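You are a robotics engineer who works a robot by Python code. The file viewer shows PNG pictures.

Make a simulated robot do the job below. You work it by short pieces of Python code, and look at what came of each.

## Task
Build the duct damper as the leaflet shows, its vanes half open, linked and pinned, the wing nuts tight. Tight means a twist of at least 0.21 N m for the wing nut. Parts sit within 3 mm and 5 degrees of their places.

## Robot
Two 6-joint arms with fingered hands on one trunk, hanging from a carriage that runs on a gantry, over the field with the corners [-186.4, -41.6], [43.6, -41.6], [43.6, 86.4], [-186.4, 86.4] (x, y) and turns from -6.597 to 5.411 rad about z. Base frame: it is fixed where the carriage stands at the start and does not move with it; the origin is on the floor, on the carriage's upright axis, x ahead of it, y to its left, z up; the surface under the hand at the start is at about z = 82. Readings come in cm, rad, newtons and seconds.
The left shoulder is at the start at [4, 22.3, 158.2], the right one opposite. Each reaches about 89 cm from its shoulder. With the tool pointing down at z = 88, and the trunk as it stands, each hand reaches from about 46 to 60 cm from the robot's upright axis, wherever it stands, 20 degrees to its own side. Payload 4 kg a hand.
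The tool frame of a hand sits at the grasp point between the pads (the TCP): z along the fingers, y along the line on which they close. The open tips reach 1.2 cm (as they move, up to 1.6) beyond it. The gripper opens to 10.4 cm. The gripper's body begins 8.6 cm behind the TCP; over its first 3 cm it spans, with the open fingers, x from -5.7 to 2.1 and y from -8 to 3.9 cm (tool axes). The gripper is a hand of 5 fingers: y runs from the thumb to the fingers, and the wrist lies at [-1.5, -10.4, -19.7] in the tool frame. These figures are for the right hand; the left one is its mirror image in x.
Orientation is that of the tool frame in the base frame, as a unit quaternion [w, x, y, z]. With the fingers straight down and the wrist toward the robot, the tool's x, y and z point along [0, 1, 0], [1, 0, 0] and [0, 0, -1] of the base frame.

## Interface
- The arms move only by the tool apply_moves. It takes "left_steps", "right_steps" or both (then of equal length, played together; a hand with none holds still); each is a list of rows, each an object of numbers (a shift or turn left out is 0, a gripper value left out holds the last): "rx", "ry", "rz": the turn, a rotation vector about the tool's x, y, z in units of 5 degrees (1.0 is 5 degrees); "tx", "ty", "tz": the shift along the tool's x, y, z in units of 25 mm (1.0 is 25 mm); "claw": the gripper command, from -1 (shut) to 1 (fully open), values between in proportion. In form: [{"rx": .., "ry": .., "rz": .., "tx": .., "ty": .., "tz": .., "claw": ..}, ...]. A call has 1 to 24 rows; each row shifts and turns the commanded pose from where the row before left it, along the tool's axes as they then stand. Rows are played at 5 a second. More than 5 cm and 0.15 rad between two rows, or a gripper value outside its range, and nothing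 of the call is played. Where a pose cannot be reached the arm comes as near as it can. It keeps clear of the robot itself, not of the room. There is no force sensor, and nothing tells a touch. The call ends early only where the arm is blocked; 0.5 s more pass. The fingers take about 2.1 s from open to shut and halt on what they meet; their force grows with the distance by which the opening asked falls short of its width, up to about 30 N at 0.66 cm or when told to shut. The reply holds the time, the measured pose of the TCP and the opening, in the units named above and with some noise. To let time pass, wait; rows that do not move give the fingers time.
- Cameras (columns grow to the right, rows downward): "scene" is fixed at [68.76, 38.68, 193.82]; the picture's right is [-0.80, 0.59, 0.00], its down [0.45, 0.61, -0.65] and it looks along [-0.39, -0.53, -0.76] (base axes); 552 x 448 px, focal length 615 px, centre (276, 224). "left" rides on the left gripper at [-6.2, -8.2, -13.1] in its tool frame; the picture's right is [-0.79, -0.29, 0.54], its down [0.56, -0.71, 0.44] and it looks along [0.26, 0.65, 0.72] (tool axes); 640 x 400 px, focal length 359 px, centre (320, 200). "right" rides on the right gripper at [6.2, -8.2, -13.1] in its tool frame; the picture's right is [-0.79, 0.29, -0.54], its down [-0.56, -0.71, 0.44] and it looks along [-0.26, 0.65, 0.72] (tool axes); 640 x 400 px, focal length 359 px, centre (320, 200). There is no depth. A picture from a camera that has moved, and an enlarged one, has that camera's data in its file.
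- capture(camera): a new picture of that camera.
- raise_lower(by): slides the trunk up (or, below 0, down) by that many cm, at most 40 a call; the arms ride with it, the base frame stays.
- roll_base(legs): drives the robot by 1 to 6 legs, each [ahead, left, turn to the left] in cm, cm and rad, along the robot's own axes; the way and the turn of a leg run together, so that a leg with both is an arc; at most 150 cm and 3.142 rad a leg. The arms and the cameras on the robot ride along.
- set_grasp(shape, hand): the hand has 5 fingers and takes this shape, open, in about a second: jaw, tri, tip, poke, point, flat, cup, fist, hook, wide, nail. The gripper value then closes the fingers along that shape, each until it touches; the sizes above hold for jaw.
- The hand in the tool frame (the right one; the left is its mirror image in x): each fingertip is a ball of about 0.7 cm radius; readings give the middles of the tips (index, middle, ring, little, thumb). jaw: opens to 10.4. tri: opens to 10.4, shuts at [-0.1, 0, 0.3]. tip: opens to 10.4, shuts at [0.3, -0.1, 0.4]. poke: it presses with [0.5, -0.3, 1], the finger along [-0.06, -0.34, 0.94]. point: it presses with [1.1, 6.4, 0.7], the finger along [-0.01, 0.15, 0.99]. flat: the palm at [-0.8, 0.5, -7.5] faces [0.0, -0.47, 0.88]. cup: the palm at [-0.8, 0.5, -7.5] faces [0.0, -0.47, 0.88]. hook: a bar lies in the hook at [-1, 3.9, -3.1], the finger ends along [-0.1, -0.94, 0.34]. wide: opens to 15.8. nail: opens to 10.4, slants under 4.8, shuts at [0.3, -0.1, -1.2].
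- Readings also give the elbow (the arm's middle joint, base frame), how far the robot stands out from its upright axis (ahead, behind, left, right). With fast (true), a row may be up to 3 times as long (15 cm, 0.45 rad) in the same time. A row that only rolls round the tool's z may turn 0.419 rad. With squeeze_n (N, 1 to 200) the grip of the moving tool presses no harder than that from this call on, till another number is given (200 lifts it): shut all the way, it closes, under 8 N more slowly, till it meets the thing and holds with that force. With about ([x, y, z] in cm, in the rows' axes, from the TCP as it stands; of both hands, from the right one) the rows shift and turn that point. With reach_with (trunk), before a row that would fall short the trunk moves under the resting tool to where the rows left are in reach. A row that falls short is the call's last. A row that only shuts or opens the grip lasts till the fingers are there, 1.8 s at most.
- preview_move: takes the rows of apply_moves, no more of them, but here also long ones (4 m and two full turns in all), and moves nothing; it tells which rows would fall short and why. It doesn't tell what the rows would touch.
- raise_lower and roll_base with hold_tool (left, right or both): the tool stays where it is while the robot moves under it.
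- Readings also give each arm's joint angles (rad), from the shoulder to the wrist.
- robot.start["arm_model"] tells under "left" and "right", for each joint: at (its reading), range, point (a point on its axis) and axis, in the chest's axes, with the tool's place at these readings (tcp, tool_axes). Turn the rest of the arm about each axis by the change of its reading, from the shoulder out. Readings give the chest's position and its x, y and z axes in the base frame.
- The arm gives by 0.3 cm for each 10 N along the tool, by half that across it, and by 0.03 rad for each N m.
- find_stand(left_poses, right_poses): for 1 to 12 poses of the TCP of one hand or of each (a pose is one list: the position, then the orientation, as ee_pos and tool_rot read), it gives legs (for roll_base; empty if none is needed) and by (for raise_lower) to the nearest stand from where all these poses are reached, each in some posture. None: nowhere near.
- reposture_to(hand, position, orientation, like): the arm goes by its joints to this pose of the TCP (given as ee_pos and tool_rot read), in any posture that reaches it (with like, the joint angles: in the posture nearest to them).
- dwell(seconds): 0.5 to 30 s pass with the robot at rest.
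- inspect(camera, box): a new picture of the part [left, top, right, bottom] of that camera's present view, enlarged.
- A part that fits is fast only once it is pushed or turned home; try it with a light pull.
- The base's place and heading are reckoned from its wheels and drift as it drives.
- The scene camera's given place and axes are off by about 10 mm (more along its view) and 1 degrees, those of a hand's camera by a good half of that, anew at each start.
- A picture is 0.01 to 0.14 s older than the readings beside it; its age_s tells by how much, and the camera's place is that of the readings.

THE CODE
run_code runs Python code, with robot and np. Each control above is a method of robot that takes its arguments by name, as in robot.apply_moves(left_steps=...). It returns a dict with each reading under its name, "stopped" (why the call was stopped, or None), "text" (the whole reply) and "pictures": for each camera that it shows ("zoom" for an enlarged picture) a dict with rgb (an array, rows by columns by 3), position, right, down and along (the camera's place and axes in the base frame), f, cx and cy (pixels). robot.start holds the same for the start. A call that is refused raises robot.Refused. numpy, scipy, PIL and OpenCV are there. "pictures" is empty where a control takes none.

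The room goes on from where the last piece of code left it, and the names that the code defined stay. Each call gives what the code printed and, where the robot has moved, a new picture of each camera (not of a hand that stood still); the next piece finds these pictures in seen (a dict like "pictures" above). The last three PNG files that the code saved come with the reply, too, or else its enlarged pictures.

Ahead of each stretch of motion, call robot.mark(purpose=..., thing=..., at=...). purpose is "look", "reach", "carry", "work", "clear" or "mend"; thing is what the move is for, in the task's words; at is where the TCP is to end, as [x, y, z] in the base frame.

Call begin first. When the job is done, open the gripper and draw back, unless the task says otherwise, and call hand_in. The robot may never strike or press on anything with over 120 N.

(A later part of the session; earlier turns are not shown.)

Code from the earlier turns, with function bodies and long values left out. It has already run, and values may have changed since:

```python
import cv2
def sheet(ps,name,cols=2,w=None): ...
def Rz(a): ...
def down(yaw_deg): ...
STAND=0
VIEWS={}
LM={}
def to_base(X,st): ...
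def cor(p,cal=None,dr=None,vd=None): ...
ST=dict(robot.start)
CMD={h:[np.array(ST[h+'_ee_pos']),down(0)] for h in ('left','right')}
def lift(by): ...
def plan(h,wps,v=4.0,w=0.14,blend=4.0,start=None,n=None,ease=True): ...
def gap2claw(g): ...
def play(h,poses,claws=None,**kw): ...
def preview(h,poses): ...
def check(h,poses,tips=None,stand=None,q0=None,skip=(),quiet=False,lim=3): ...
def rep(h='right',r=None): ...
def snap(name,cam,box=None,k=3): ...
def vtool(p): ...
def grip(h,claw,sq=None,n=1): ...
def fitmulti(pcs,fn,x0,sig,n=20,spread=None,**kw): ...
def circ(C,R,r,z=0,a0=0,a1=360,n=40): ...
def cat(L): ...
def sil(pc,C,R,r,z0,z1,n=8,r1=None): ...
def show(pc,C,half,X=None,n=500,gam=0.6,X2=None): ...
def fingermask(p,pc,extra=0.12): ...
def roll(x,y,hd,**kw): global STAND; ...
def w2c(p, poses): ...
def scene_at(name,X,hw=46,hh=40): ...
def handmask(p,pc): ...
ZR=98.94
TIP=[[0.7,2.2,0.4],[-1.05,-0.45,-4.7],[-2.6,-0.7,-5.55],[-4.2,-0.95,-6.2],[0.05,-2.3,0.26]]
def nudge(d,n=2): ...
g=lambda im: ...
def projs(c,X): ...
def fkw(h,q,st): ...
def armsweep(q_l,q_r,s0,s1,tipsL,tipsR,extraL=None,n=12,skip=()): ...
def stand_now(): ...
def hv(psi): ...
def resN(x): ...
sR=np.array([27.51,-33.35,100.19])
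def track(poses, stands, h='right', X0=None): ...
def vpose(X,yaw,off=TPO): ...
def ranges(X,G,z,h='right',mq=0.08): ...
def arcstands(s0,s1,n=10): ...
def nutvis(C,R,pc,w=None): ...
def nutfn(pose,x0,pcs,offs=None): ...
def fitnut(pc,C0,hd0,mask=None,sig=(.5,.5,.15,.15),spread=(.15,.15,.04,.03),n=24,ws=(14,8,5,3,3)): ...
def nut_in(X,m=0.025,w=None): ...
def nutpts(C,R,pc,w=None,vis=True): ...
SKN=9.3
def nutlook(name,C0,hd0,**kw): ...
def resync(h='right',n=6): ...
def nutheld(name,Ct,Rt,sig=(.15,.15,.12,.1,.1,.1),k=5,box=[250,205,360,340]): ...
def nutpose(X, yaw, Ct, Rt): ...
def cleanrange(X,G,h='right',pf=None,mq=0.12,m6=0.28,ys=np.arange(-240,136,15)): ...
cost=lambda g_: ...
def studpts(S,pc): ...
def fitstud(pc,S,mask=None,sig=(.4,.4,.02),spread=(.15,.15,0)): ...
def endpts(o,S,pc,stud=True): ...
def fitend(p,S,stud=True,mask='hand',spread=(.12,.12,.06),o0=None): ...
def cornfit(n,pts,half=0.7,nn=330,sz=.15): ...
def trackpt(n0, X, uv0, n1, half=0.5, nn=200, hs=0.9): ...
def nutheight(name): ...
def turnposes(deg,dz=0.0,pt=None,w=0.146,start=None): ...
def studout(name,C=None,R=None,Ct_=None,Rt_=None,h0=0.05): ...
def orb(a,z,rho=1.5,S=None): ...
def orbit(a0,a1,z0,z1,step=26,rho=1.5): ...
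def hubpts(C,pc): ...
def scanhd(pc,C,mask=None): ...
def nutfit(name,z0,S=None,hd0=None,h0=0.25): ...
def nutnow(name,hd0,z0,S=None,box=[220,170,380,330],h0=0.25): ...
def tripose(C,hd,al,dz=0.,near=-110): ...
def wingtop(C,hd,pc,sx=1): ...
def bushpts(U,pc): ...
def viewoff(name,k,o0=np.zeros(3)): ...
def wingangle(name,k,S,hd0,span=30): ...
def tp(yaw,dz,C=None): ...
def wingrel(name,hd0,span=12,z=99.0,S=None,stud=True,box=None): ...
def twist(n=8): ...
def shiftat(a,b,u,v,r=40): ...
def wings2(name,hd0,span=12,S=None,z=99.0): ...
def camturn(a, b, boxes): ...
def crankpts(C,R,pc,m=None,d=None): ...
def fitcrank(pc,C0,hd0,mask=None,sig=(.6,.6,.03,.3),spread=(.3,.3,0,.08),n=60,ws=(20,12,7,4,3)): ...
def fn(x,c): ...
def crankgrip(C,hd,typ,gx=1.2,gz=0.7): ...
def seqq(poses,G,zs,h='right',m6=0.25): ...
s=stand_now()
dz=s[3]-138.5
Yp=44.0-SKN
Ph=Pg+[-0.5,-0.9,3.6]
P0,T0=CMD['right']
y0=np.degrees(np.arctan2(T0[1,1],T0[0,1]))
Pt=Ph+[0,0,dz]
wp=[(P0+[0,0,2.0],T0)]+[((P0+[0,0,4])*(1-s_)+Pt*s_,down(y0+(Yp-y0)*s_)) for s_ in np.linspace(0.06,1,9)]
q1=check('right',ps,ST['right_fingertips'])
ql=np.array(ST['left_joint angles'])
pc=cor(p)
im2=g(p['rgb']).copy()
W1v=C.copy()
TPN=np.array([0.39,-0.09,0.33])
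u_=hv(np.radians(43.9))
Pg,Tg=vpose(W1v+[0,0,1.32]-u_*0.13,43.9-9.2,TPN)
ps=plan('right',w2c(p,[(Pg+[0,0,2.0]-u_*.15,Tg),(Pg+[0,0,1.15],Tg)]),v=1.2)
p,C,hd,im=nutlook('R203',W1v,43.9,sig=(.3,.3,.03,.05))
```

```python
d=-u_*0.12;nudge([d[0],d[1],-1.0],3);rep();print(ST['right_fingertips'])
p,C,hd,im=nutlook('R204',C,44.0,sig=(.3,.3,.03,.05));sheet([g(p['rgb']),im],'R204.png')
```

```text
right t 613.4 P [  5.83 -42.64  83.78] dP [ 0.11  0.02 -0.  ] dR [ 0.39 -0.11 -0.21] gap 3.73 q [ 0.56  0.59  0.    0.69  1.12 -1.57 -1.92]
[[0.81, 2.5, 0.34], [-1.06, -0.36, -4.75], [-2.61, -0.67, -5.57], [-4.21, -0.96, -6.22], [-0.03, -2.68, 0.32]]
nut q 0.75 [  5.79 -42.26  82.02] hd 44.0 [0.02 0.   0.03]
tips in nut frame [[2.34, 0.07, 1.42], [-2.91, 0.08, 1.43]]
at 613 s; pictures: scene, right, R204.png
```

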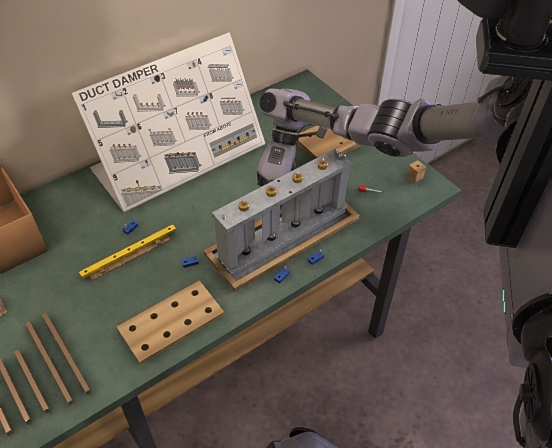

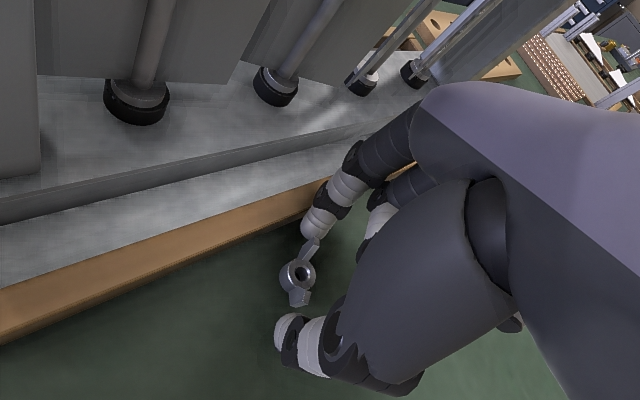

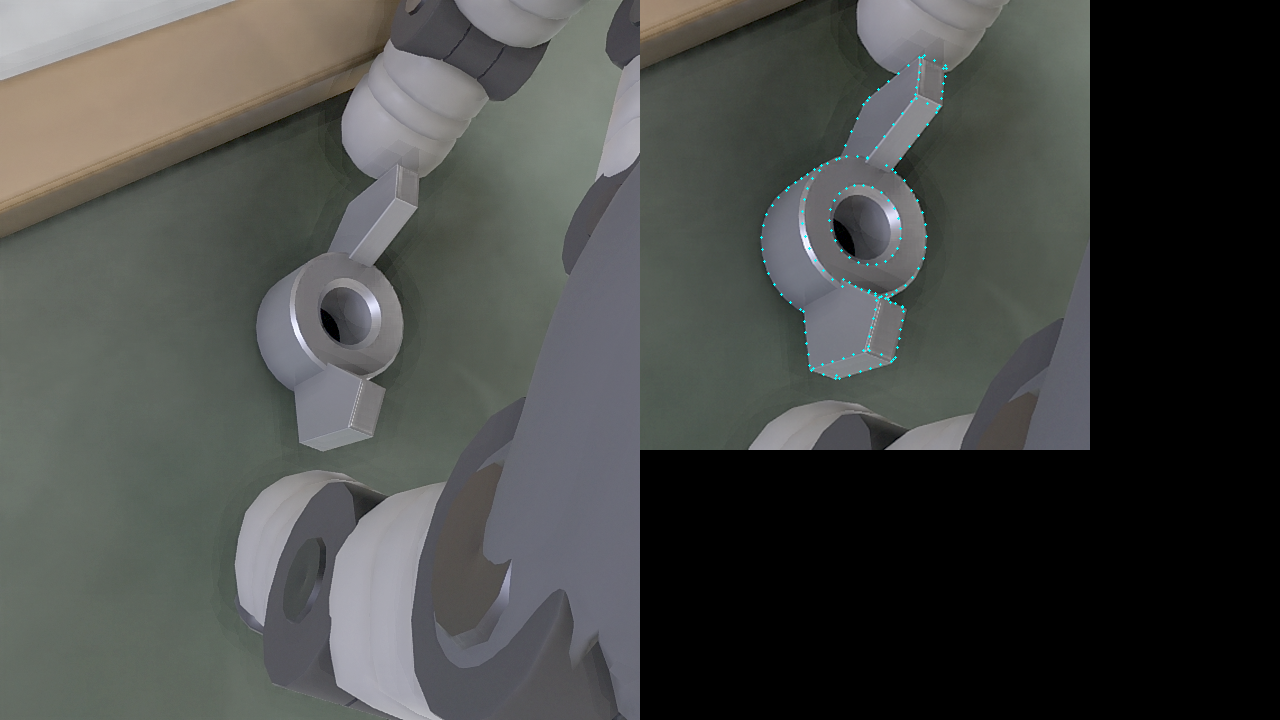

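```python
P0,T0=CMD['right'];d=Rz(np.radians(44))@np.array([0.05,-0.06,-0.16])
play('right',[(P0+d,T0)]);grip('right',-1,8);rep();print(ST['right_fingertips'])
p,C,hd,im=nutlook('R205',C,44.0,sig=(.3,.3,.05,.1))
Pq,Tq=vtool(p);Ct=Tq.T@(C-Pq);Rt=Tq.T@Rz(np.radians(hd+180))
robot.mark(purpose='carry',thing='second wing nut',at=[27.5,-33.4,101.6])
P0,T0=CMD['right'];ps=plan('right',[(P0+[0,-0.1,2],T0),(P0+[-0.3,-1.0,5.0],T0)],v=1.3);check('right',ps,ST['right_fingertips'])
play('right',ps);rep();print(ST['right_fingertips'])
p,Ct,Rt,im2=nutheld('R206',Ct,Rt);sheet([im,im2],'R206.png')
```

```text
right t 615.4 P [  5.9  -42.71  83.52] dP [ 0.1  -0.03 -0.11] dR [ 0.33 -0.12 -0.21] gap 2.74 q [ 0.56  0.59  0.    0.67  1.11 -1.57 -1.93]
[[0.71, 1.9, 0.46], [-1.01, -0.4, -5.22], [-2.61, -0.76, -6.09], [-4.17, -0.99, -6.61], [-0.07, -2.12, 0.17]]
nut q 0.56 [  5.7  -42.51  82.02] hd 47.1 [0.03 0.   0.04]
tips in nut frame [[1.97, -0.01, 1.04], [-2.13, 0.09, 1.33]]
rows 6 ikerr 0.00 maxdq 0.09 qend [ 0.48  0.66  0.    0.94  1.21 -1.66 -1.76] min|q6| 1.58 margin 0.35(j6) [(0.9, 'nest', 'tip0', 0), (1.0, 'table', 'tip0', 0)]
right t 617.0 P [  5.68 -43.79  88.51] dP [ 0.18 -0.11 -0.11] dR [ 0.32 -0.11 -0.22] gap 2.54 q [ 0.49  0.66  0.    0.92  1.2  -1.66 -1.77]
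[[0.69, 1.84, 0.4], [-1.06, -0.28, -5.91], [-2.65, -0.43, -6.61], [-4.24, -0.69, -6.95], [-0.01, -2.22, 0.32]]
held q 0.68 dx [ 0.05 -0.09  0.01] dr [0.45 1.33 1.1 ] sd [0.01 0.02 0.04] [0.3 0.3 0.3] | base [  5.38 -43.6   87.  ] axis [ 0.02 -0.01  1.  ] tips [[-1.98, 0.02, 1.12], [2.14, -0.09, 1.18]]
at 617 s; pictures: scene, right, R206.png
```

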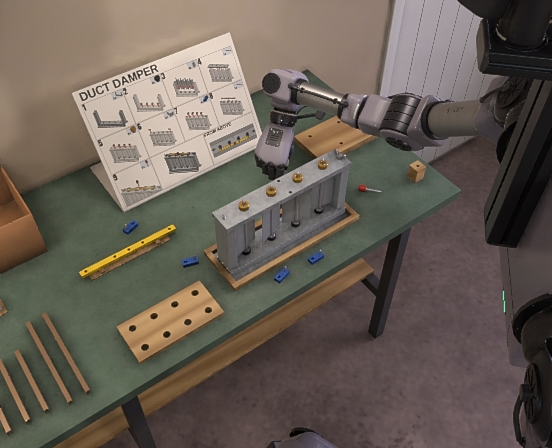

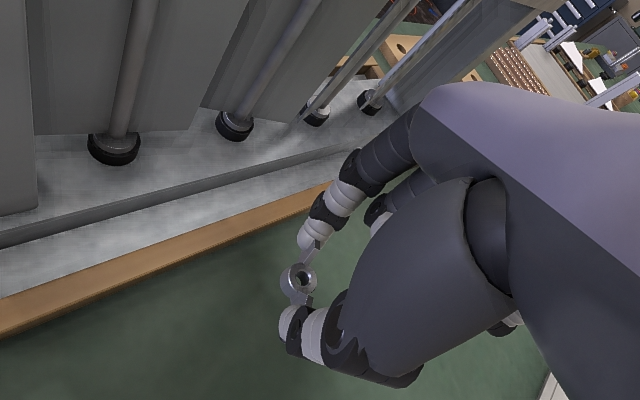

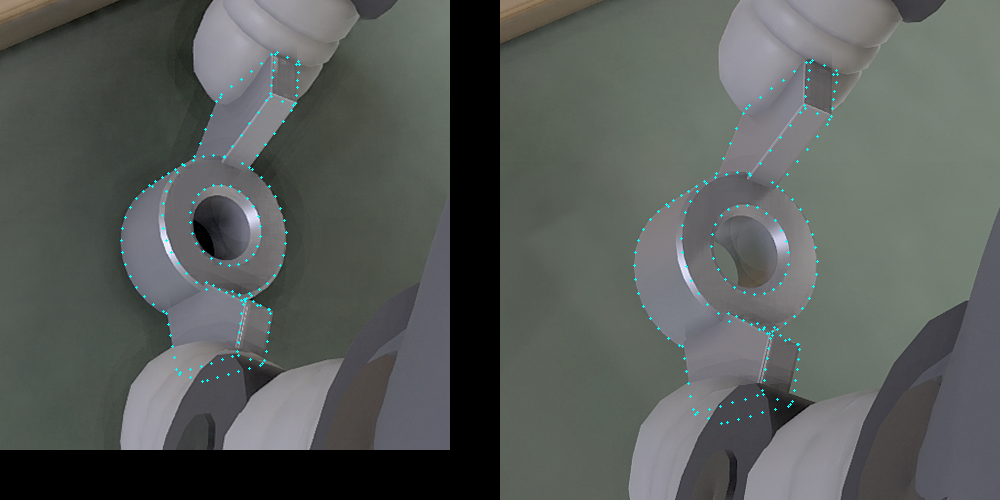

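```python
s=stand_now();ql=np.array(ST['left_joint angles']);qr=np.array(ST['right_joint angles']);tl=ST['left_fingertips'];tr=ST['right_fingertips']
sN=(19.,25.5,-0.62,162.);print(armsweep(ql,qr,s,s[:3]+(162.,),tl,tr),armsweep(ql,qr,s[:3]+(162.,),sN,tl,tr),fkw('right',qr,sN)[0])
ys=np.arange(60,-201,-15);Q,X=track([nutpose(sR-[0,0,1.0],y,Ct,Rt) for y in ys],[sN,sN[:3]+(160,)]);print(Q.round(2),X[0,:,4].round(2))
```

```text
[(4.0, 'toprail', 'right', 'f0', np.float64(0.2)), (4.0, 'toprail', 'right', 'f0', np.float64(0.3)), (4.4, 'toprail', 'right', 'f0', np.float64(0.1))] [(11.7, 'shaft1', 'right', 'tip0', np.float64(0.8)), (11.8, 'shaft1', 'right', 'tip0', np.float64(0.7)), (11.9, 'shaft1', 'right', 'tip0', np.float64(0.9))] [ 26.83 -42.08 112.03]
[[0.42 0.57 0.7  0.71 0.7  0.66 0.59 0.51 0.44 0.38 0.33 0.29 0.26 0.25 0.25 0.26 0.28 0.23]
 [0.39 0.55 0.73 0.75 0.73 0.69 0.62 0.54 0.46 0.4  0.34 0.3  0.27 0.25 0.25 0.26 0.21 0.17]] [-1.57 -1.43 -1.26 -1.06 -0.89 -0.76 -0.69 -0.68 -0.73 -0.84 -0.98 -1.13 -1.29 -1.43 -1.55 -1.65 -1.71 -1.73]
at 617 s; pictures: none, as the robot has not moved
```

```python
lift(162.-s[3]);roll(19,25.5,-0.62);resync('right');resync('left')
Y0=45.;T1=down(Y0);sRt=sR+[0.05,0.05,0.05]
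Xh=sRt+[0,0,1.5]-T1[:,0]*0.7
Ph,Th=nutpose(Xh,Y0,Ct,Rt);Ph=to_base(Ph,STAND)
ps=plan('right',[(Ph+[0,-1,1.5],Th),(Ph,Th)],v=2.4,blend=1.5);check('right',ps,ST['right_fingertips']);play('right',ps);rep()
p,Ct,Rt,im=nutheld('R207',Ct,Rt);p2=snap('R207r','right',[60,120,380,400],4);sv=scene_at('S207',sR+[0,0,1],30,26)
sheet([cv2.resize(g(p2['rgb']),None,fx=.6,fy=.6,interpolation=cv2.INTER_AREA),im,cv2.resize(g(sv['rgb']),None,fx=1.6,fy=1.6,interpolation=cv2.INTER_CUBIC)],'R207.png',3)
```

```text
stand 15 [ 18.95  25.51  -0.62 161.94] [18.8, 25.44, -0.618]
resync [ 0.29  0.12 -0.14] [ 0.45 -0.11 -0.14] sd [0.04 0.01 0.02]
resync [0.07 0.05 0.03] [-0.08 -0.05  0.13] sd [0.04 0.07 0.04]
rows 7 ikerr 0.01 maxdq 0.05 qend [ 0.26  0.54  0.    1.08  1.19 -1.47 -1.75] min|q6| 1.47 margin 0.36(j6) [(2.4, 'studR', 'tip0', 6)]
right t 623.6 P [ 28.38 -34.09 103.23] dP [ 0.01 -0.14 -0.03] dR [-0.04 -0.11 -0.24] gap 2.48 q [ 0.26  0.55  0.    1.08  1.19 -1.47 -1.75]
held q 0.67 dx [-0.02  0.01 -0.  ] dr [ 0.18 -0.35 -0.16] sd [0.02 0.03 0.04] [0.3 0.3 0.3] | base [ 28.08 -33.94 101.71] axis [-0.    0.01  1.  ] tips [[-1.97, 0.01, 1.13], [2.15, -0.11, 1.17]]
at 624 s; pictures: scene, right, left
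```

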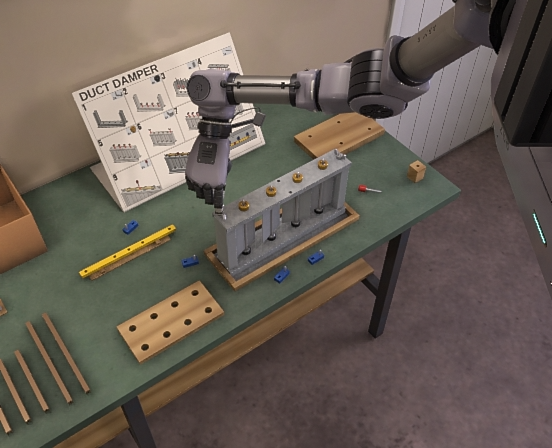

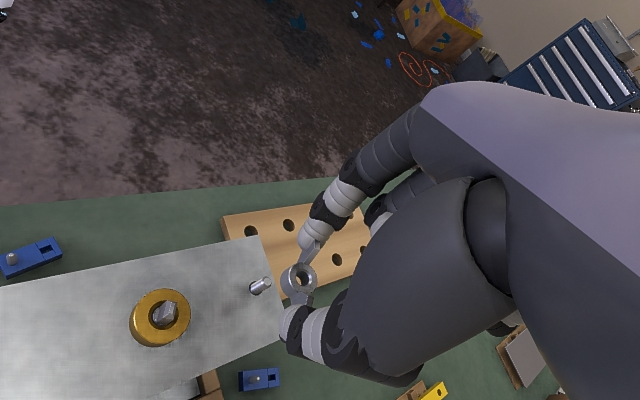

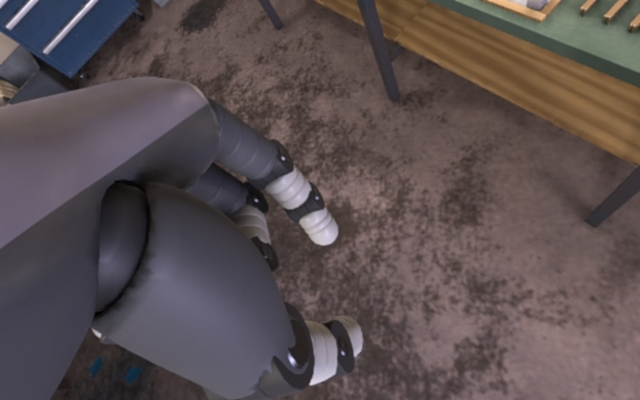

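```python
def rimpts(o,S,pc,k):
    return cat([endpts(o,S,pc,False),bushpts(np.r_[LM['u%d'%k][:2],ZR]+o,pc)])
def fitrim(p,S,k,o0=np.zeros(3),spread=(.15,.15,.06)):
    pc=cor(p);fn=lambda x,c:rimpts(x,S,c,k)
    x,q,sd=fitmulti([pc],fn,o0,(.4,.4,.2),n=40,spread=spread,masks=[handmask(p,pc)],gmin=0.01,ws=(14,8,5,3));print('rim q %.2f'%q,x,sd.round(3))
    return x,show(pc,S+x-[np.sign(S[0]-12)*2,0,1],5,fn(x,pc)[0],600)
o,im=fitrim(p2,sR,1);pc=cor(p2)
def fitstud2(pc,S,zr):
    I=np.eye(3)
    def fn(x,c):
        X=S+np.r_[x[:2],0];X[2]=zr+1.305;return cat([circ(X,I,0.205,0,0,350,30)]+sil(c,X,I,0.3,-1.15,-0.16,8))
    x,q,sd=fitmulti([pc],fn,np.zeros(2),(.4,.4),n=40,spread=(.15,.15),gmin=0.008,ws=(12,8,5,3,3));X=np.r_[S[:2]+x,zr+1.305];print('stud q %.2f'%q,X)
    return X,show(pc,X-[0,0,.5],1.4,fn(x,pc)[0],400)
SR,im2=fitstud2(pc,sR+o,ZR+o[2]);print('stud rel rail',SR-o);sheet([im,im2],'R207b.png')
```

```text
rim q 0.61 [ 0.15  0.07 -0.03] [0.01 0.   0.02]
stud q 0.91 [ 27.68 -33.32 100.22]
stud rel rail [ 27.52 -33.4  100.25]
at 624 s; pictures: R207b.png
```

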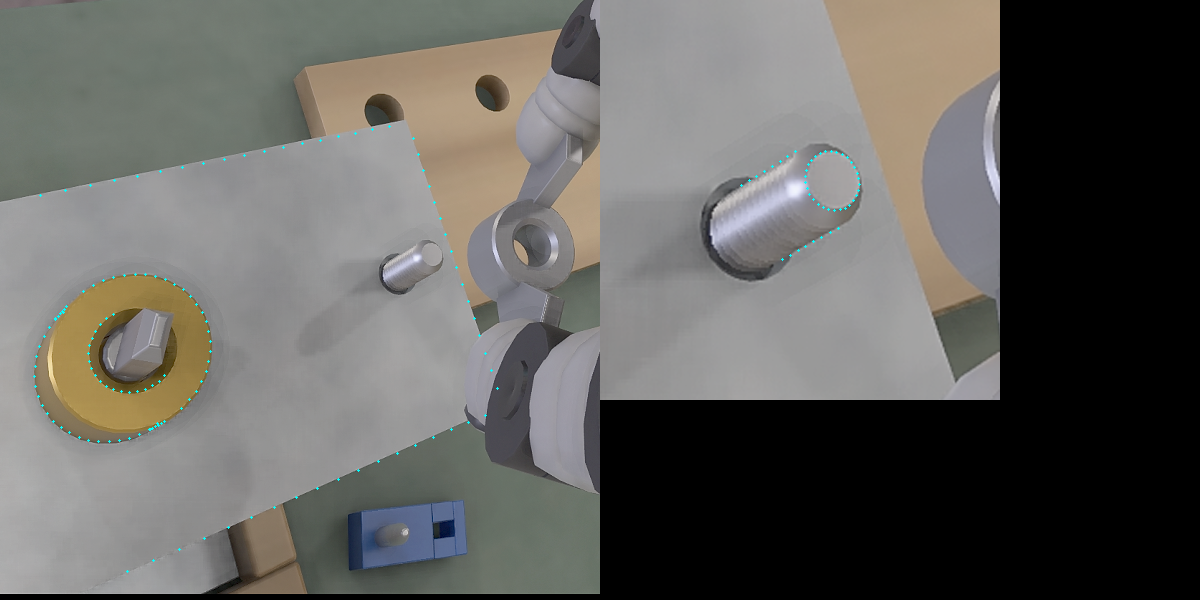

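```python
CB=np.array([0.02,-0.03,-0.05])
wp=w2c(p,[nutpose(SR+[0.05,-0.08,0.7],Y0,Ct+CB,Rt),nutpose(SR+[0,0,0.22],Y0,Ct+CB,Rt)])
ps=plan('right',wp,v=0.5,blend=0.4);play('right',ps);rep()
p,Ct,Rt,im=nutheld('R208',Ct,Rt);p2=snap('R208r','right',[60,120,380,400],4);SRm=SR-o;o,im2=fitrim(p2,sR,1,o,(.06,.06,.03))
P,Tt=vtool(p2);err=P+Tt@(Ct+CB)-(SRm+o);print('nut-stud',err)
sv=scene_at('S208',sR+[0,0,.6],16,14);sheet([im,im2,cv2.resize(g(sv['rgb']),None,fx=2.6,fy=2.6,interpolation=cv2.INTER_CUBIC)],'R208.png',3)
```

```text
right t 625.0 P [ 27.97 -33.47 101.86] dP [-0.04 -0.14 -0.07] dR [-0.07 -0.    0.13] gap 2.5 q [ 0.26  0.53  0.    1.04  1.18 -1.46 -1.78]
held q 0.67 dx [ 0.03  0.01 -0.01] dr [ 0.23 -0.2   0.81] sd [0.02 0.03 0.04] [0.3 0.3 0.3] | base [ 27.65 -33.29 100.36] axis [0.   0.01 1.  ] tips [[-1.93, -0.04, 1.14], [2.17, -0.05, 1.14]]
rim q 0.61 [ 0.01 -0.01  0.14] [0.01 0.   0.03]
nut-stud [0.08 0.11 0.03]
at 625 s; pictures: scene, right, R208.png
```

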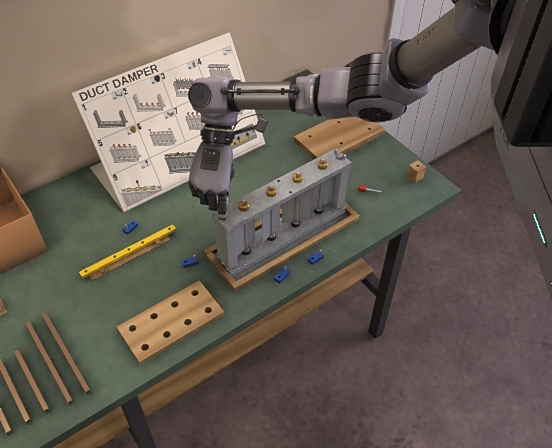

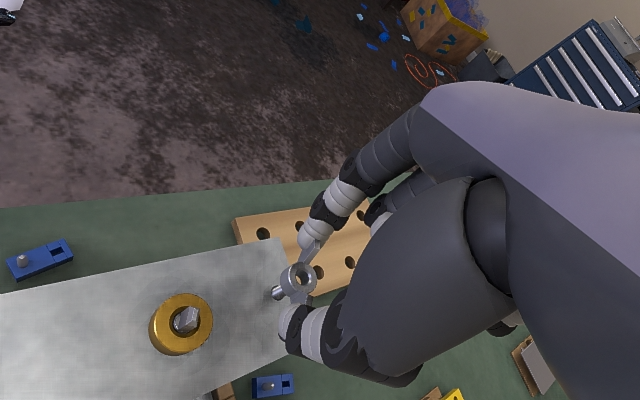

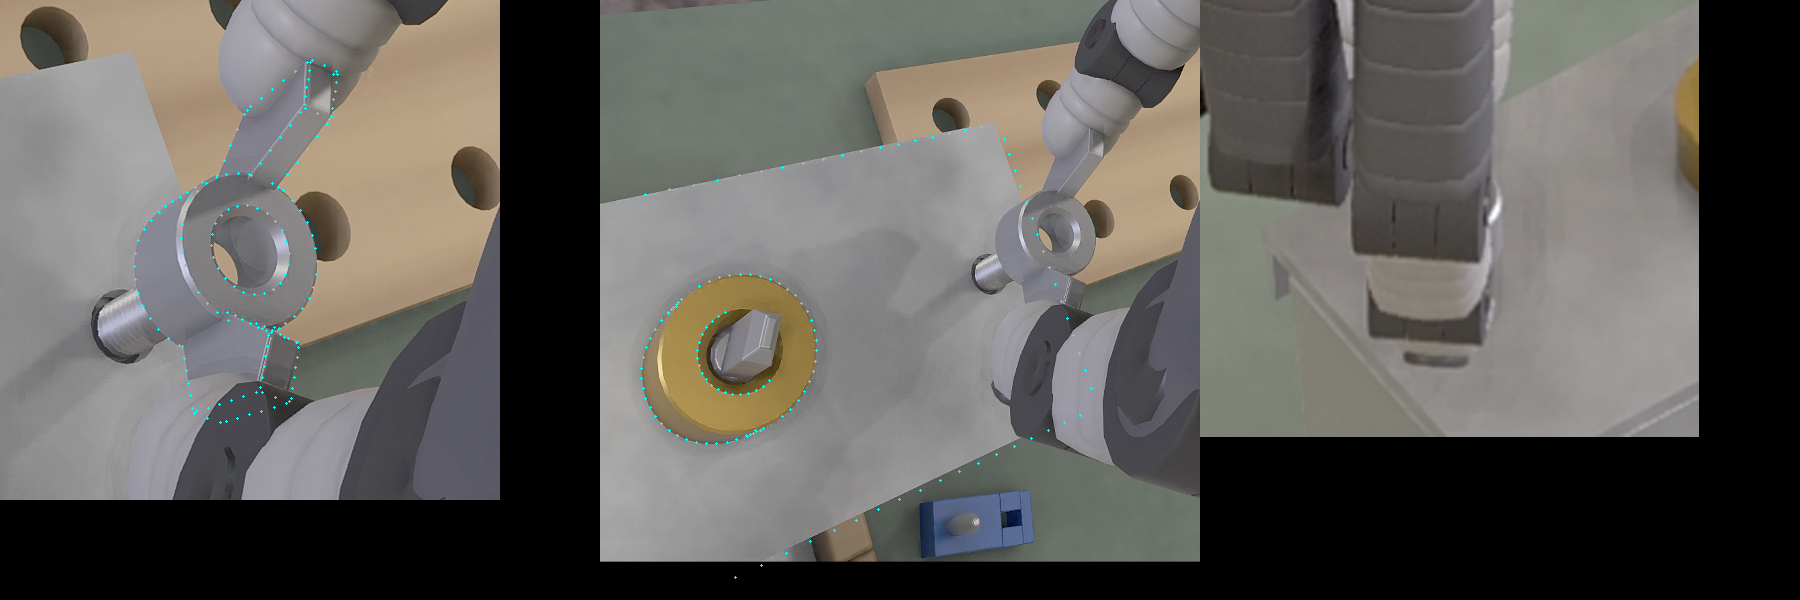

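```python
def fitrim(p,S,k,o0=np.zeros(3),spread=(.15,.15,.06),sz=.2):
    pc=cor(p);fn=lambda x,c:rimpts(x+o0,S,c,k)
    x,q,sd=fitmulti([pc],fn,np.zeros(3),(.4,.4,sz),n=40,spread=spread,masks=[fingermask(p,pc)],gmin=0.01,ws=(14,8,5,3));print('rim q %.2f'%q,x+o0,sd.round(3))
    return x+o0,show(pc,S+x+o0-[np.sign(S[0]-12)*2,0,1],5,fn(x,pc)[0],600)
o1,imA=fitrim(VIEWS['R207r'],sR,1,np.array([.15,.07,-.03]),(.06,.06,.06));o,imB=fitrim(p2,sR,1,np.array([.12,.03,-.03]),(.06,.06,.06))
SR,_=fitstud2(cor(VIEWS['R207r']),sR+o1,ZR+o1[2]);SRm=SR-o1;err=P+Tt@(Ct+CB)-(SRm+o);print('nut-stud',err);sheet([imA,imB],'R208b.png')
```

```text
rim q 0.61 [ 0.16  0.07 -0.03] [0.01 0.   0.02]
rim q 0.59 [ 0.02 -0.01  0.12] [0.01 0.   0.03]
stud q 0.89 [ 27.68 -33.32 100.21]
nut-stud [0.07 0.11 0.05]
at 625 s; pictures: R208b.png
```

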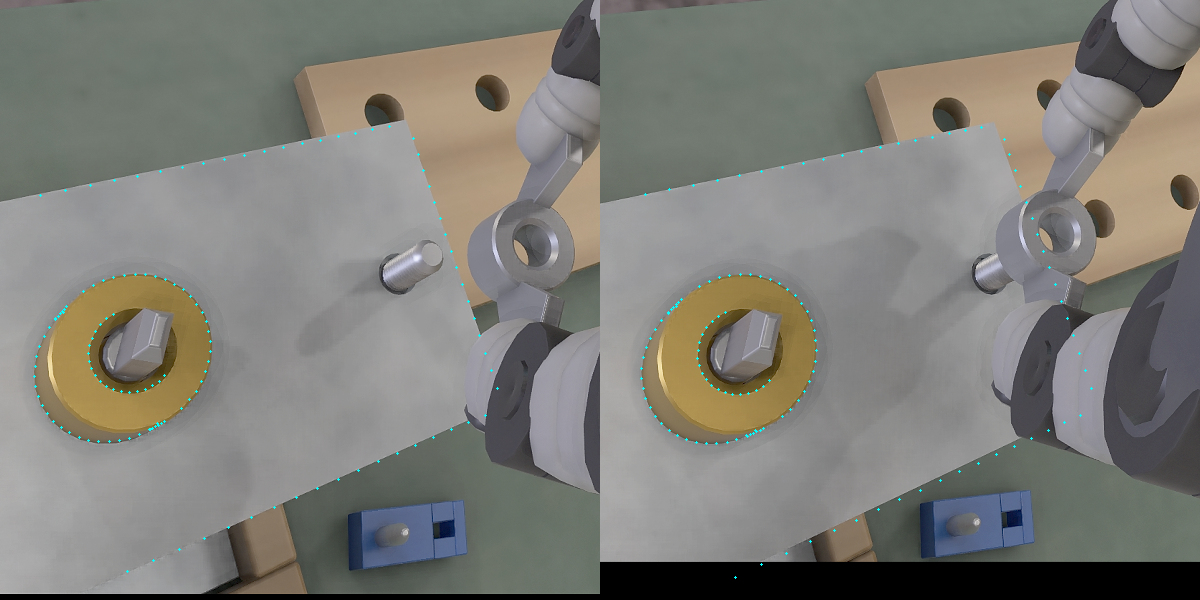

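```python
P0,T0=CMD['right'];d=np.array([-0.02,-0.09,0])
play('right',[(P0+d,T0),(P0+d+[0,0,-0.2],T0),(P0+d+[0,0,-0.45],T0)]);rep()
p,Ct1,Rt1,im=nutheld('R209',Ct,Rt);sheet([g(p['rgb']),im],'R209.png')
```

```text
right t 626.0 P [ 28.01 -33.55 101.41] dP [ 0.02 -0.13 -0.07] dR [-0.13  0.01  0.2 ] gap 2.51 q [ 0.28  0.52  0.    1.    1.17 -1.46 -1.81]
held q 0.67 dx [0.01 0.02 0.01] dr [0.59 0.34 0.14] sd [0.02 0.03 0.04] [0.3 0.3 0.3] | base [ 27.7  -33.35  99.9 ] axis [0.01 0.01 1.  ] tips [[-2.03, 0.01, 1.08], [2.2, -0.05, 1.14]]
at 626 s; pictures: scene, right, R209.png
```

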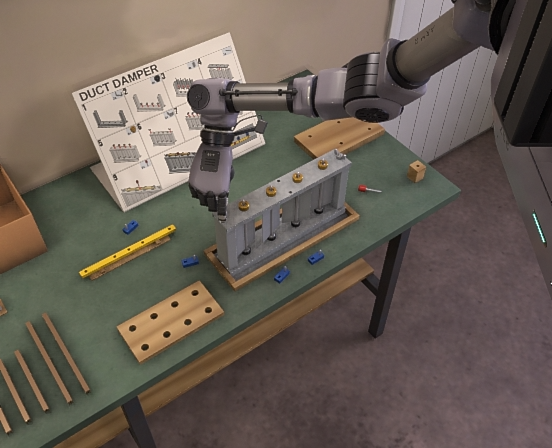

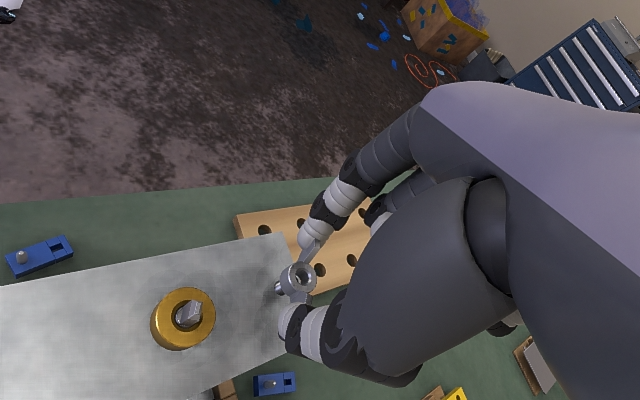

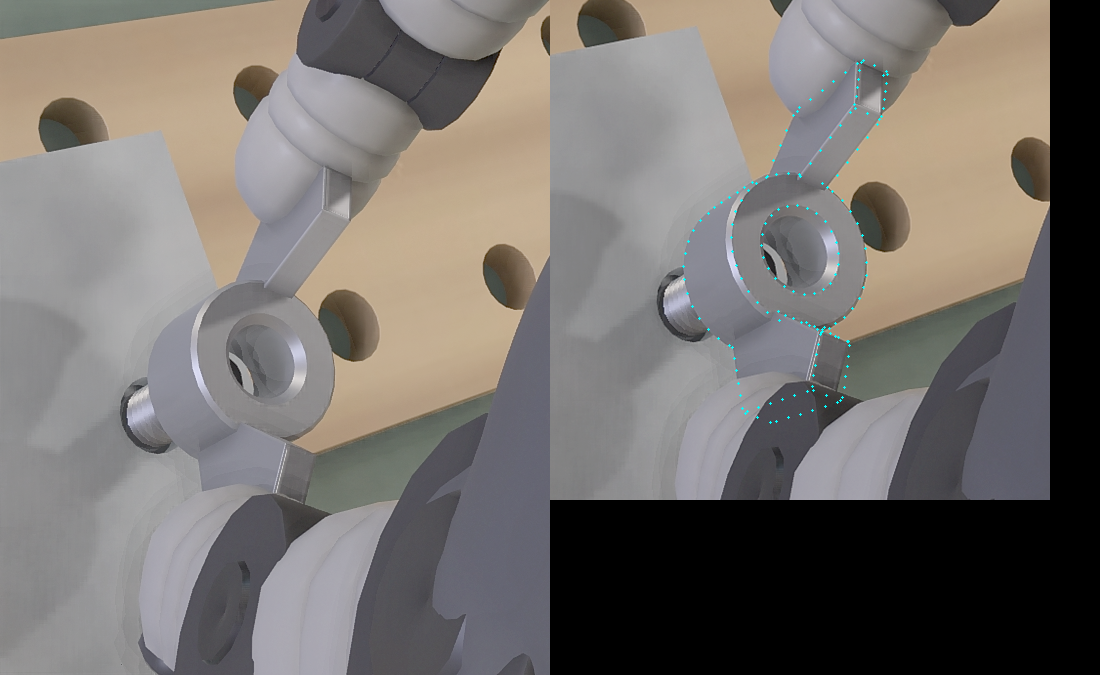

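```python
Ct,Rt=Ct1,Rt1
nudge([0,0,-0.82],3);rep()
p,Ct,Rt,im=nutheld('R210',Ct,Rt);h_,im2=studout('R210',Ct_=Ct,Rt_=Rt,h0=0.0);sheet([im,im2],'R210.png')
```

```text
right t 626.9 P [ 27.91 -33.59 100.66] dP [-0.08 -0.17  0.  ] dR [-0.15  0.    0.18] gap 2.51 q [ 0.3   0.51  0.    0.95  1.16 -1.45 -1.84]
held q 0.66 dx [ 0.01  0.02 -0.05] dr [-0.68  0.95 -0.06] sd [0.02 0.03 0.04] [0.3 0.3 0.3] | base [ 27.6  -33.36  99.2 ] axis [ 0.02 -0.01  1.  ] tips [[-2.02, 0.01, 1.01], [2.08, -0.05, 1.14]]
R210 q 0.85 stud over hub -0.003 [0.   0.01] 0.011
at 627 s; pictures: scene, right, R210.png
```

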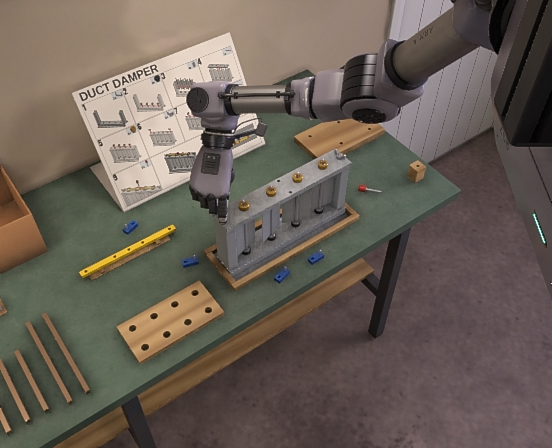

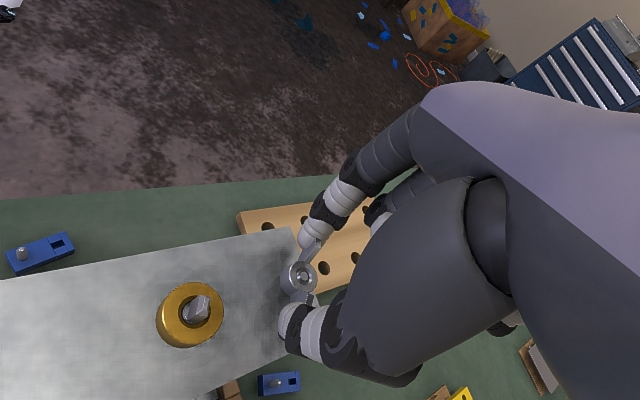

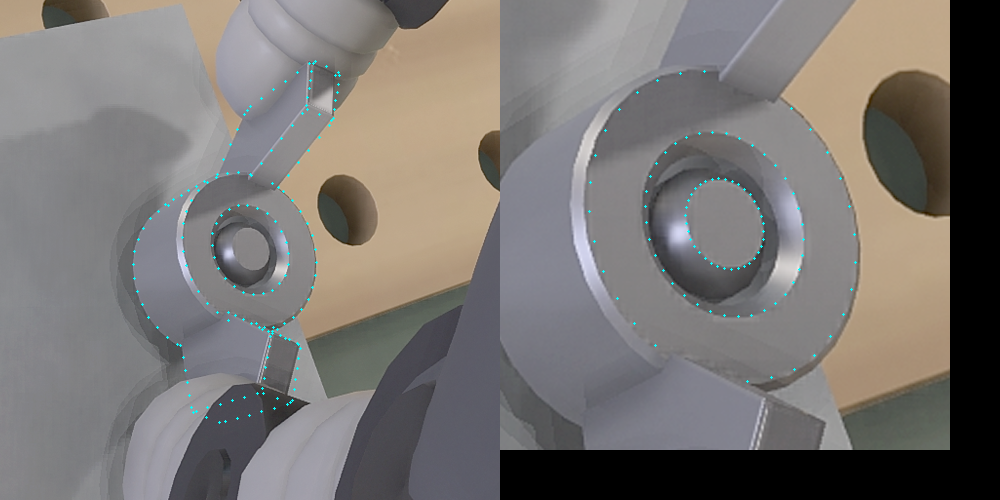

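```python
robot.mark(purpose='work',thing='second wing nut',at=[27.3,-33.0,100.5])
P,Tt=vtool(p);HD0=np.degrees(np.arctan2(*(Tt@Rt)[1::-1,0]))%180;print('start heading',HD0)
ps=turnposes(-120,-0.06,Ct+CB+Rt[:,2]*1.0);check('right',ps,ST['right_fingertips']);play('right',ps)
grip('right',gap2claw(5.5),20);rep();print(ST['right_fingertips'])
SV=np.r_[SR[:2],99.3];p,C,hd,h_=nutnow('R211',HD0-120,99.3,box=[230,200,380,350],h0=0.03)
```

```text
start heading 55.995284255256664
rows 16 ikerr 0.00 maxdq 0.23 qend [-0.14  0.23  0.    1.43 -0.31 -0.83  0.92] min|q6| 0.67 margin 0.61(j6) [(0.5, 'toprail', 'tip0', 12), (0.7, 'studR', 'tip4', 0), (0.8, 'postR', 'tip0', 13), (1.0, 'shaft1', 'thumb', 4), (1.2, 'bush1', 'tip4', 5)]
right t 631.9 P [ 27.35 -33.6  100.69] dP [-0.01 -0.22  0.09] dR [-0.17  0.09  0.11] gap 5.48 q [-0.13  0.23  0.    1.43 -0.3  -0.83  0.92]
[[0.9, 3.45, 0.34], [-1.0, -0.44, -4.76], [-2.6, -0.71, -5.57], [-4.16, -0.86, -6.26], [0.05, -3.56, 0.37]]
nut q 0.73 [ 27.65 -33.33  99.3 ] hd -61.5 [0.   0.01 0.01]
R211 q 0.83 stud over hub 0.032 [-0. -0.] 0.012
tips in nut frame [[3.64, -0.32, 1.08], [-0.63, -1.18, 6.16], [-3.38, 0.44, 0.97]]
at 632 s; pictures: scene, right, R211.png
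```

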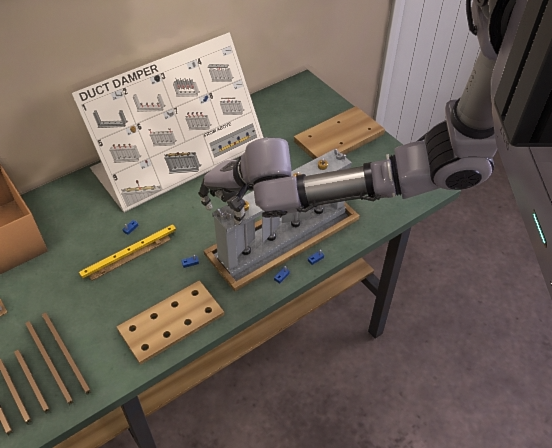

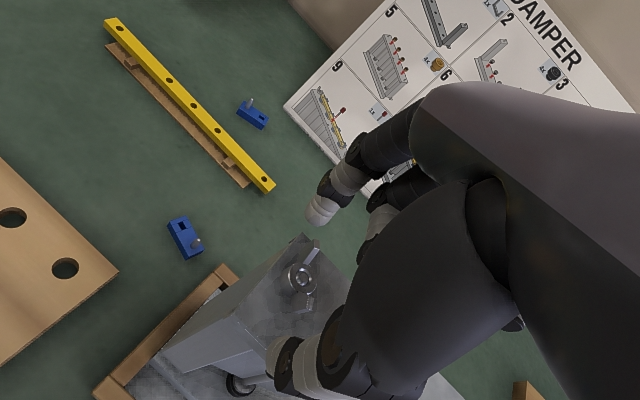

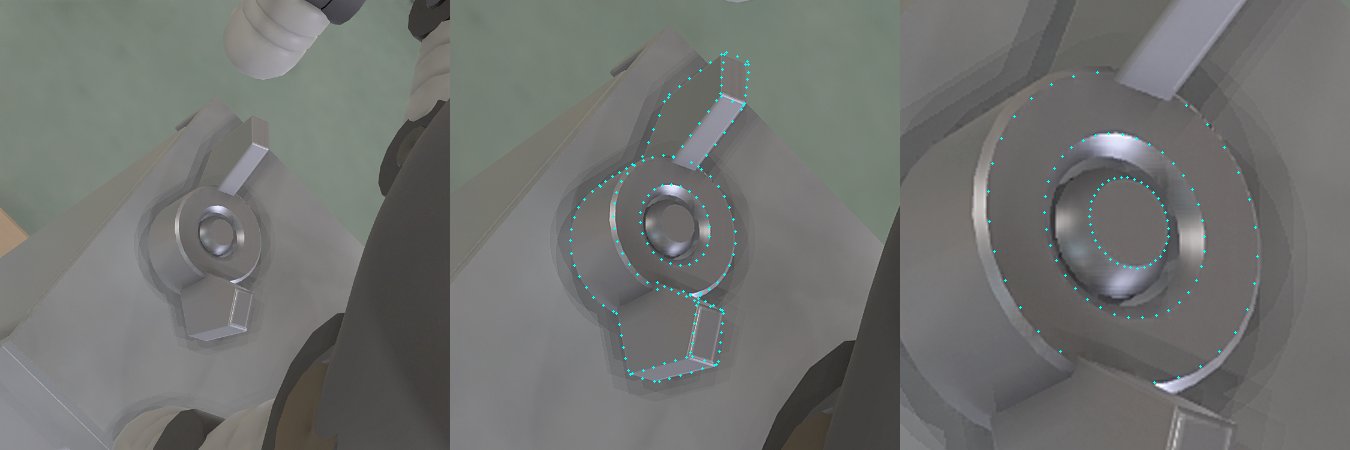

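```python
p9=p;SV=C.copy();IT=np.array([0.91,3.38,0.39]);TO=vtool(p)[1];z1=SV[2]+1.28
zz=lambda a:z1-0.1*max(0,-220-a)/360
wp=[orb(-74,z1-0.1,3.1),orb(-92,z1,2.3),orb(-120,z1,1.65),orb(-150,z1,1.38)]+[orb(a,zz(a),1.31) for a in np.arange(-174,-1210,-24.)]
wp[-1]=orb(-1196,zz(-1196),1.31);ps=w2c(p9,wp);print(len(ps));check('right',ps,ST['right_fingertips'])
play('right',ps,squeeze_n=20);rep();print(ST['right_fingertips'])
p,C,hd,h_=nutnow('R212',-1196-18,99.03,h0=0.3)
```

```text
48
rows 48 ikerr 0.01 maxdq 0.04 qend [-0.22  0.23  0.    1.5  -0.32 -0.83  0.95] min|q6| 0.83 margin 0.57(j2) [(-0.0, 'studR', 'tip0', 17), (0.6, 'toprail', 'tip0', 43), (0.9, 'postR', 'tip0', 46), (1.5, 'shaft1', 'f3', 44), (1.9, 'bush1', 'tip0', 34)]
right t 642.6 P [ 25.4  -31.61 100.61] dP [ 0.06 -0.34  0.03] dR [-0.21  0.12  0.19] gap 5.98 q [-0.22  0.24  0.    1.5  -0.32 -0.83  0.95]
[[0.87, 3.68, 0.32], [-1.0, -0.44, -4.76], [-2.6, -0.71, -5.57], [-4.16, -0.86, -6.26], [0.05, -3.56, 0.37]]
nut q 0.79 [ 27.64 -33.43  99.03] hd -1220.5 [0.   0.01 0.01]
R212 q 0.92 stud over hub 0.260 [-0. -0.] 0.011
tips in nut frame [[1.32, 0.88, 1.31], [1.23, -3.67, 6.36], [-0.88, -6.07, 1.17]]
at 643 s; pictures: scene, right, R212.png
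```

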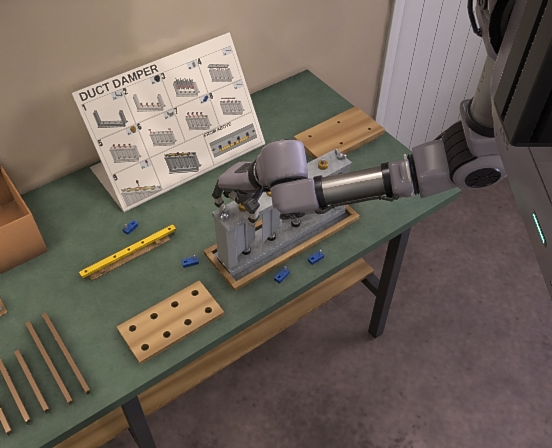

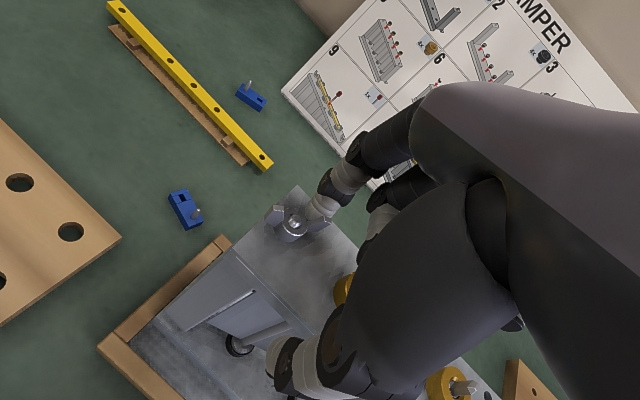

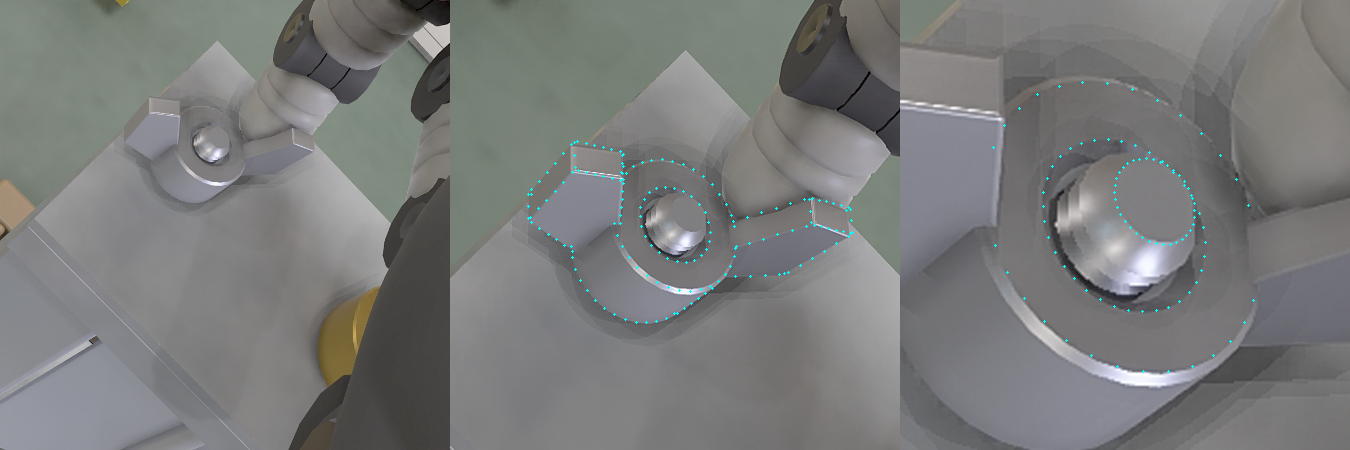

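```python
z2=99.03+1.28;a0=-116.;a1=a0-560
wp=[orb(a,z2-0.1*(a0-a)/360,1.3) for a in np.linspace(a0-14,a1+6,24)]+[orb(a1,z2-0.1,1.33),orb(a1+10,z2+0.7,1.45)]
ps=w2c(p9,wp);play('right',ps);rep();print(ST['right_fingertips'])
p,C,hd,h_=nutnow('R213',-1220.5-560,98.95,h0=0.4,box=[220,150,380,320])
```

```text
right t 649.6 P [ 26.58 -28.91 101.17] dP [-0.2   0.   -0.11] dR [-0.02  0.3   0.17] gap 5.63 q [-0.24  0.17  0.    1.56 -0.38 -0.87  0.94]
[[0.81, 3.56, 0.34], [-1.0, -0.44, -4.76], [-2.6, -0.71, -5.57], [-4.16, -0.86, -6.26], [0.05, -3.56, 0.37]]
nut q 0.48 [ 27.57 -33.34  98.95] hd -1770.2 [0.01 0.01 0.01]
R213 q 0.47 stud over hub 0.403 [0. 0.] 0.015
tips in nut frame [[1.21, 0.7, 1.9], [0.57, 5.05, 7.0], [2.24, 7.78, 1.82]]
at 650 s; pictures: scene, right, R213.png
```

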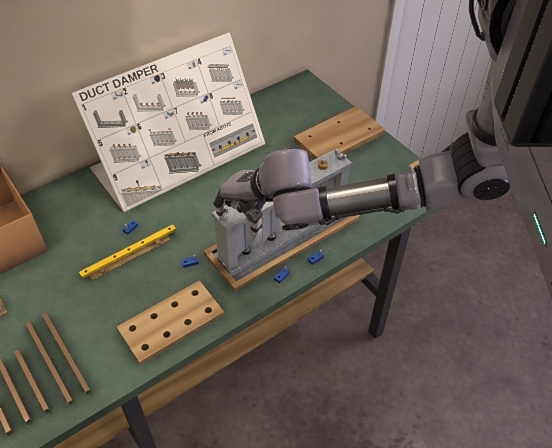

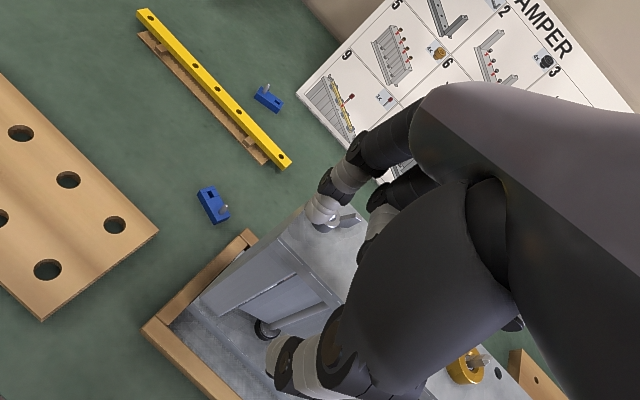

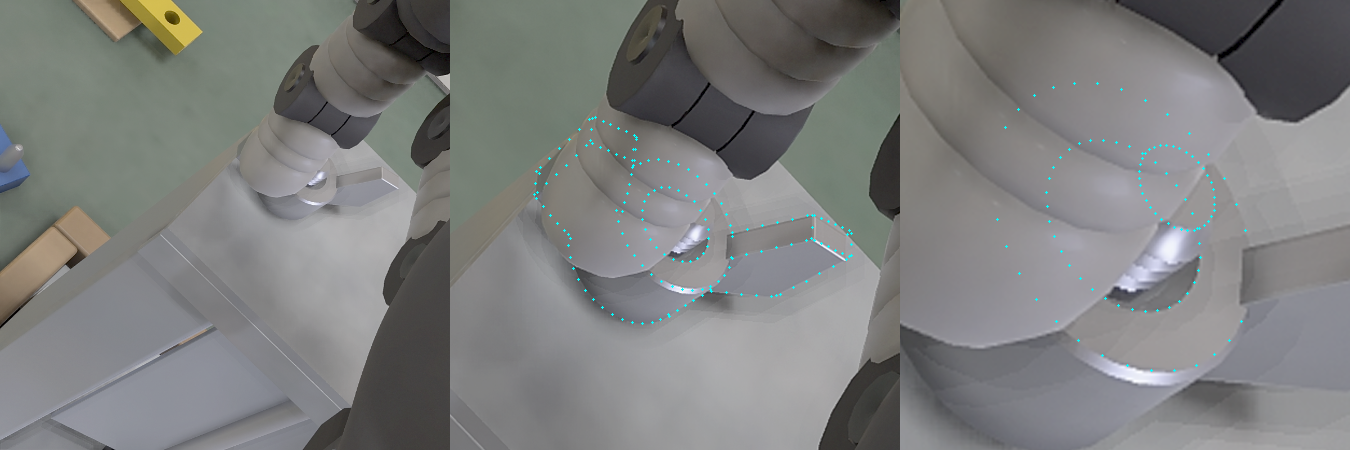

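```python
CN=np.r_[C[:2],98.95];SN=CN.copy();TC=np.array([0.33,-0.04,0.39]);ZB=1.27;y1=29.8+34
P0,T0=vtool(p);y0=np.degrees(np.arctan2(T0[1,1],T0[0,1]))
wp=[(P0+[0,0,1.0],down(y0+2))]+[((P0+[0,0,1.5])*(1-s_)+tp(y,2.0)[0]*s_,down(y)) for s_,y in zip(np.linspace(0.15,1,7),np.linspace(y0+15,y1-18,7))]+[tp(y1-5,1.7),tp(y1,1.25)]
ps=plan('right',w2c(p,wp),v=0.9,w=0.146,blend=0.3);check('right',ps,TIP);print(preview('right',ps)[:30])
play('right',ps,[None]*3+[gap2claw(1.25)]*(len(ps)-3),squeeze_n=200);rep();print(ST['right_fingertips'])
SV=CN.copy();p,C,hd,h_=nutnow('R214',30,98.95,h0=0.4,box=[230,200,380,350])
```

```text
rows 19 ikerr 0.00 maxdq 0.21 qend [ 0.45  0.46  0.    0.79  0.98 -1.64 -2.11] min|q6| 0.74 margin 0.36(j6) [(1.6, 'studR', 'tip4', 18), (1.7, 'toprail', 'tip0', 0), (1.8, 'shaft1', 'tip4', 10), (2.1, 'bush1', 'tip4', 9), (2.1, 'postR', 'tip0', 0)]
every row is in reach
right fi
right t 653.9 P [ 28.07 -33.72 102.  ] dP [-0.03 -0.26  0.03] dR [ 0.07 -0.3  -0.06] gap 1.29 q [ 0.46  0.46  0.    0.78  0.99 -1.64 -2.12]
[[0.66, 1.35, 0.39], [-1.02, -0.47, -4.68], [-2.55, -0.71, -5.51], [-4.18, -0.9, -6.1], [0.05, -1.42, 0.27]]
nut q 0.70 [ 27.55 -33.48  98.95] hd 29.3 [0.01 0.   0.01]
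R214 q 0.83 stud over hub 0.407 [-0. -0.] 0.014
tips in nut frame [[1.06, 0.87, 2.67], [0.49, -1.56, 7.73], [-0.89, -1.2, 2.77]]
at 654 s; pictures: scene, right, R214.png
```

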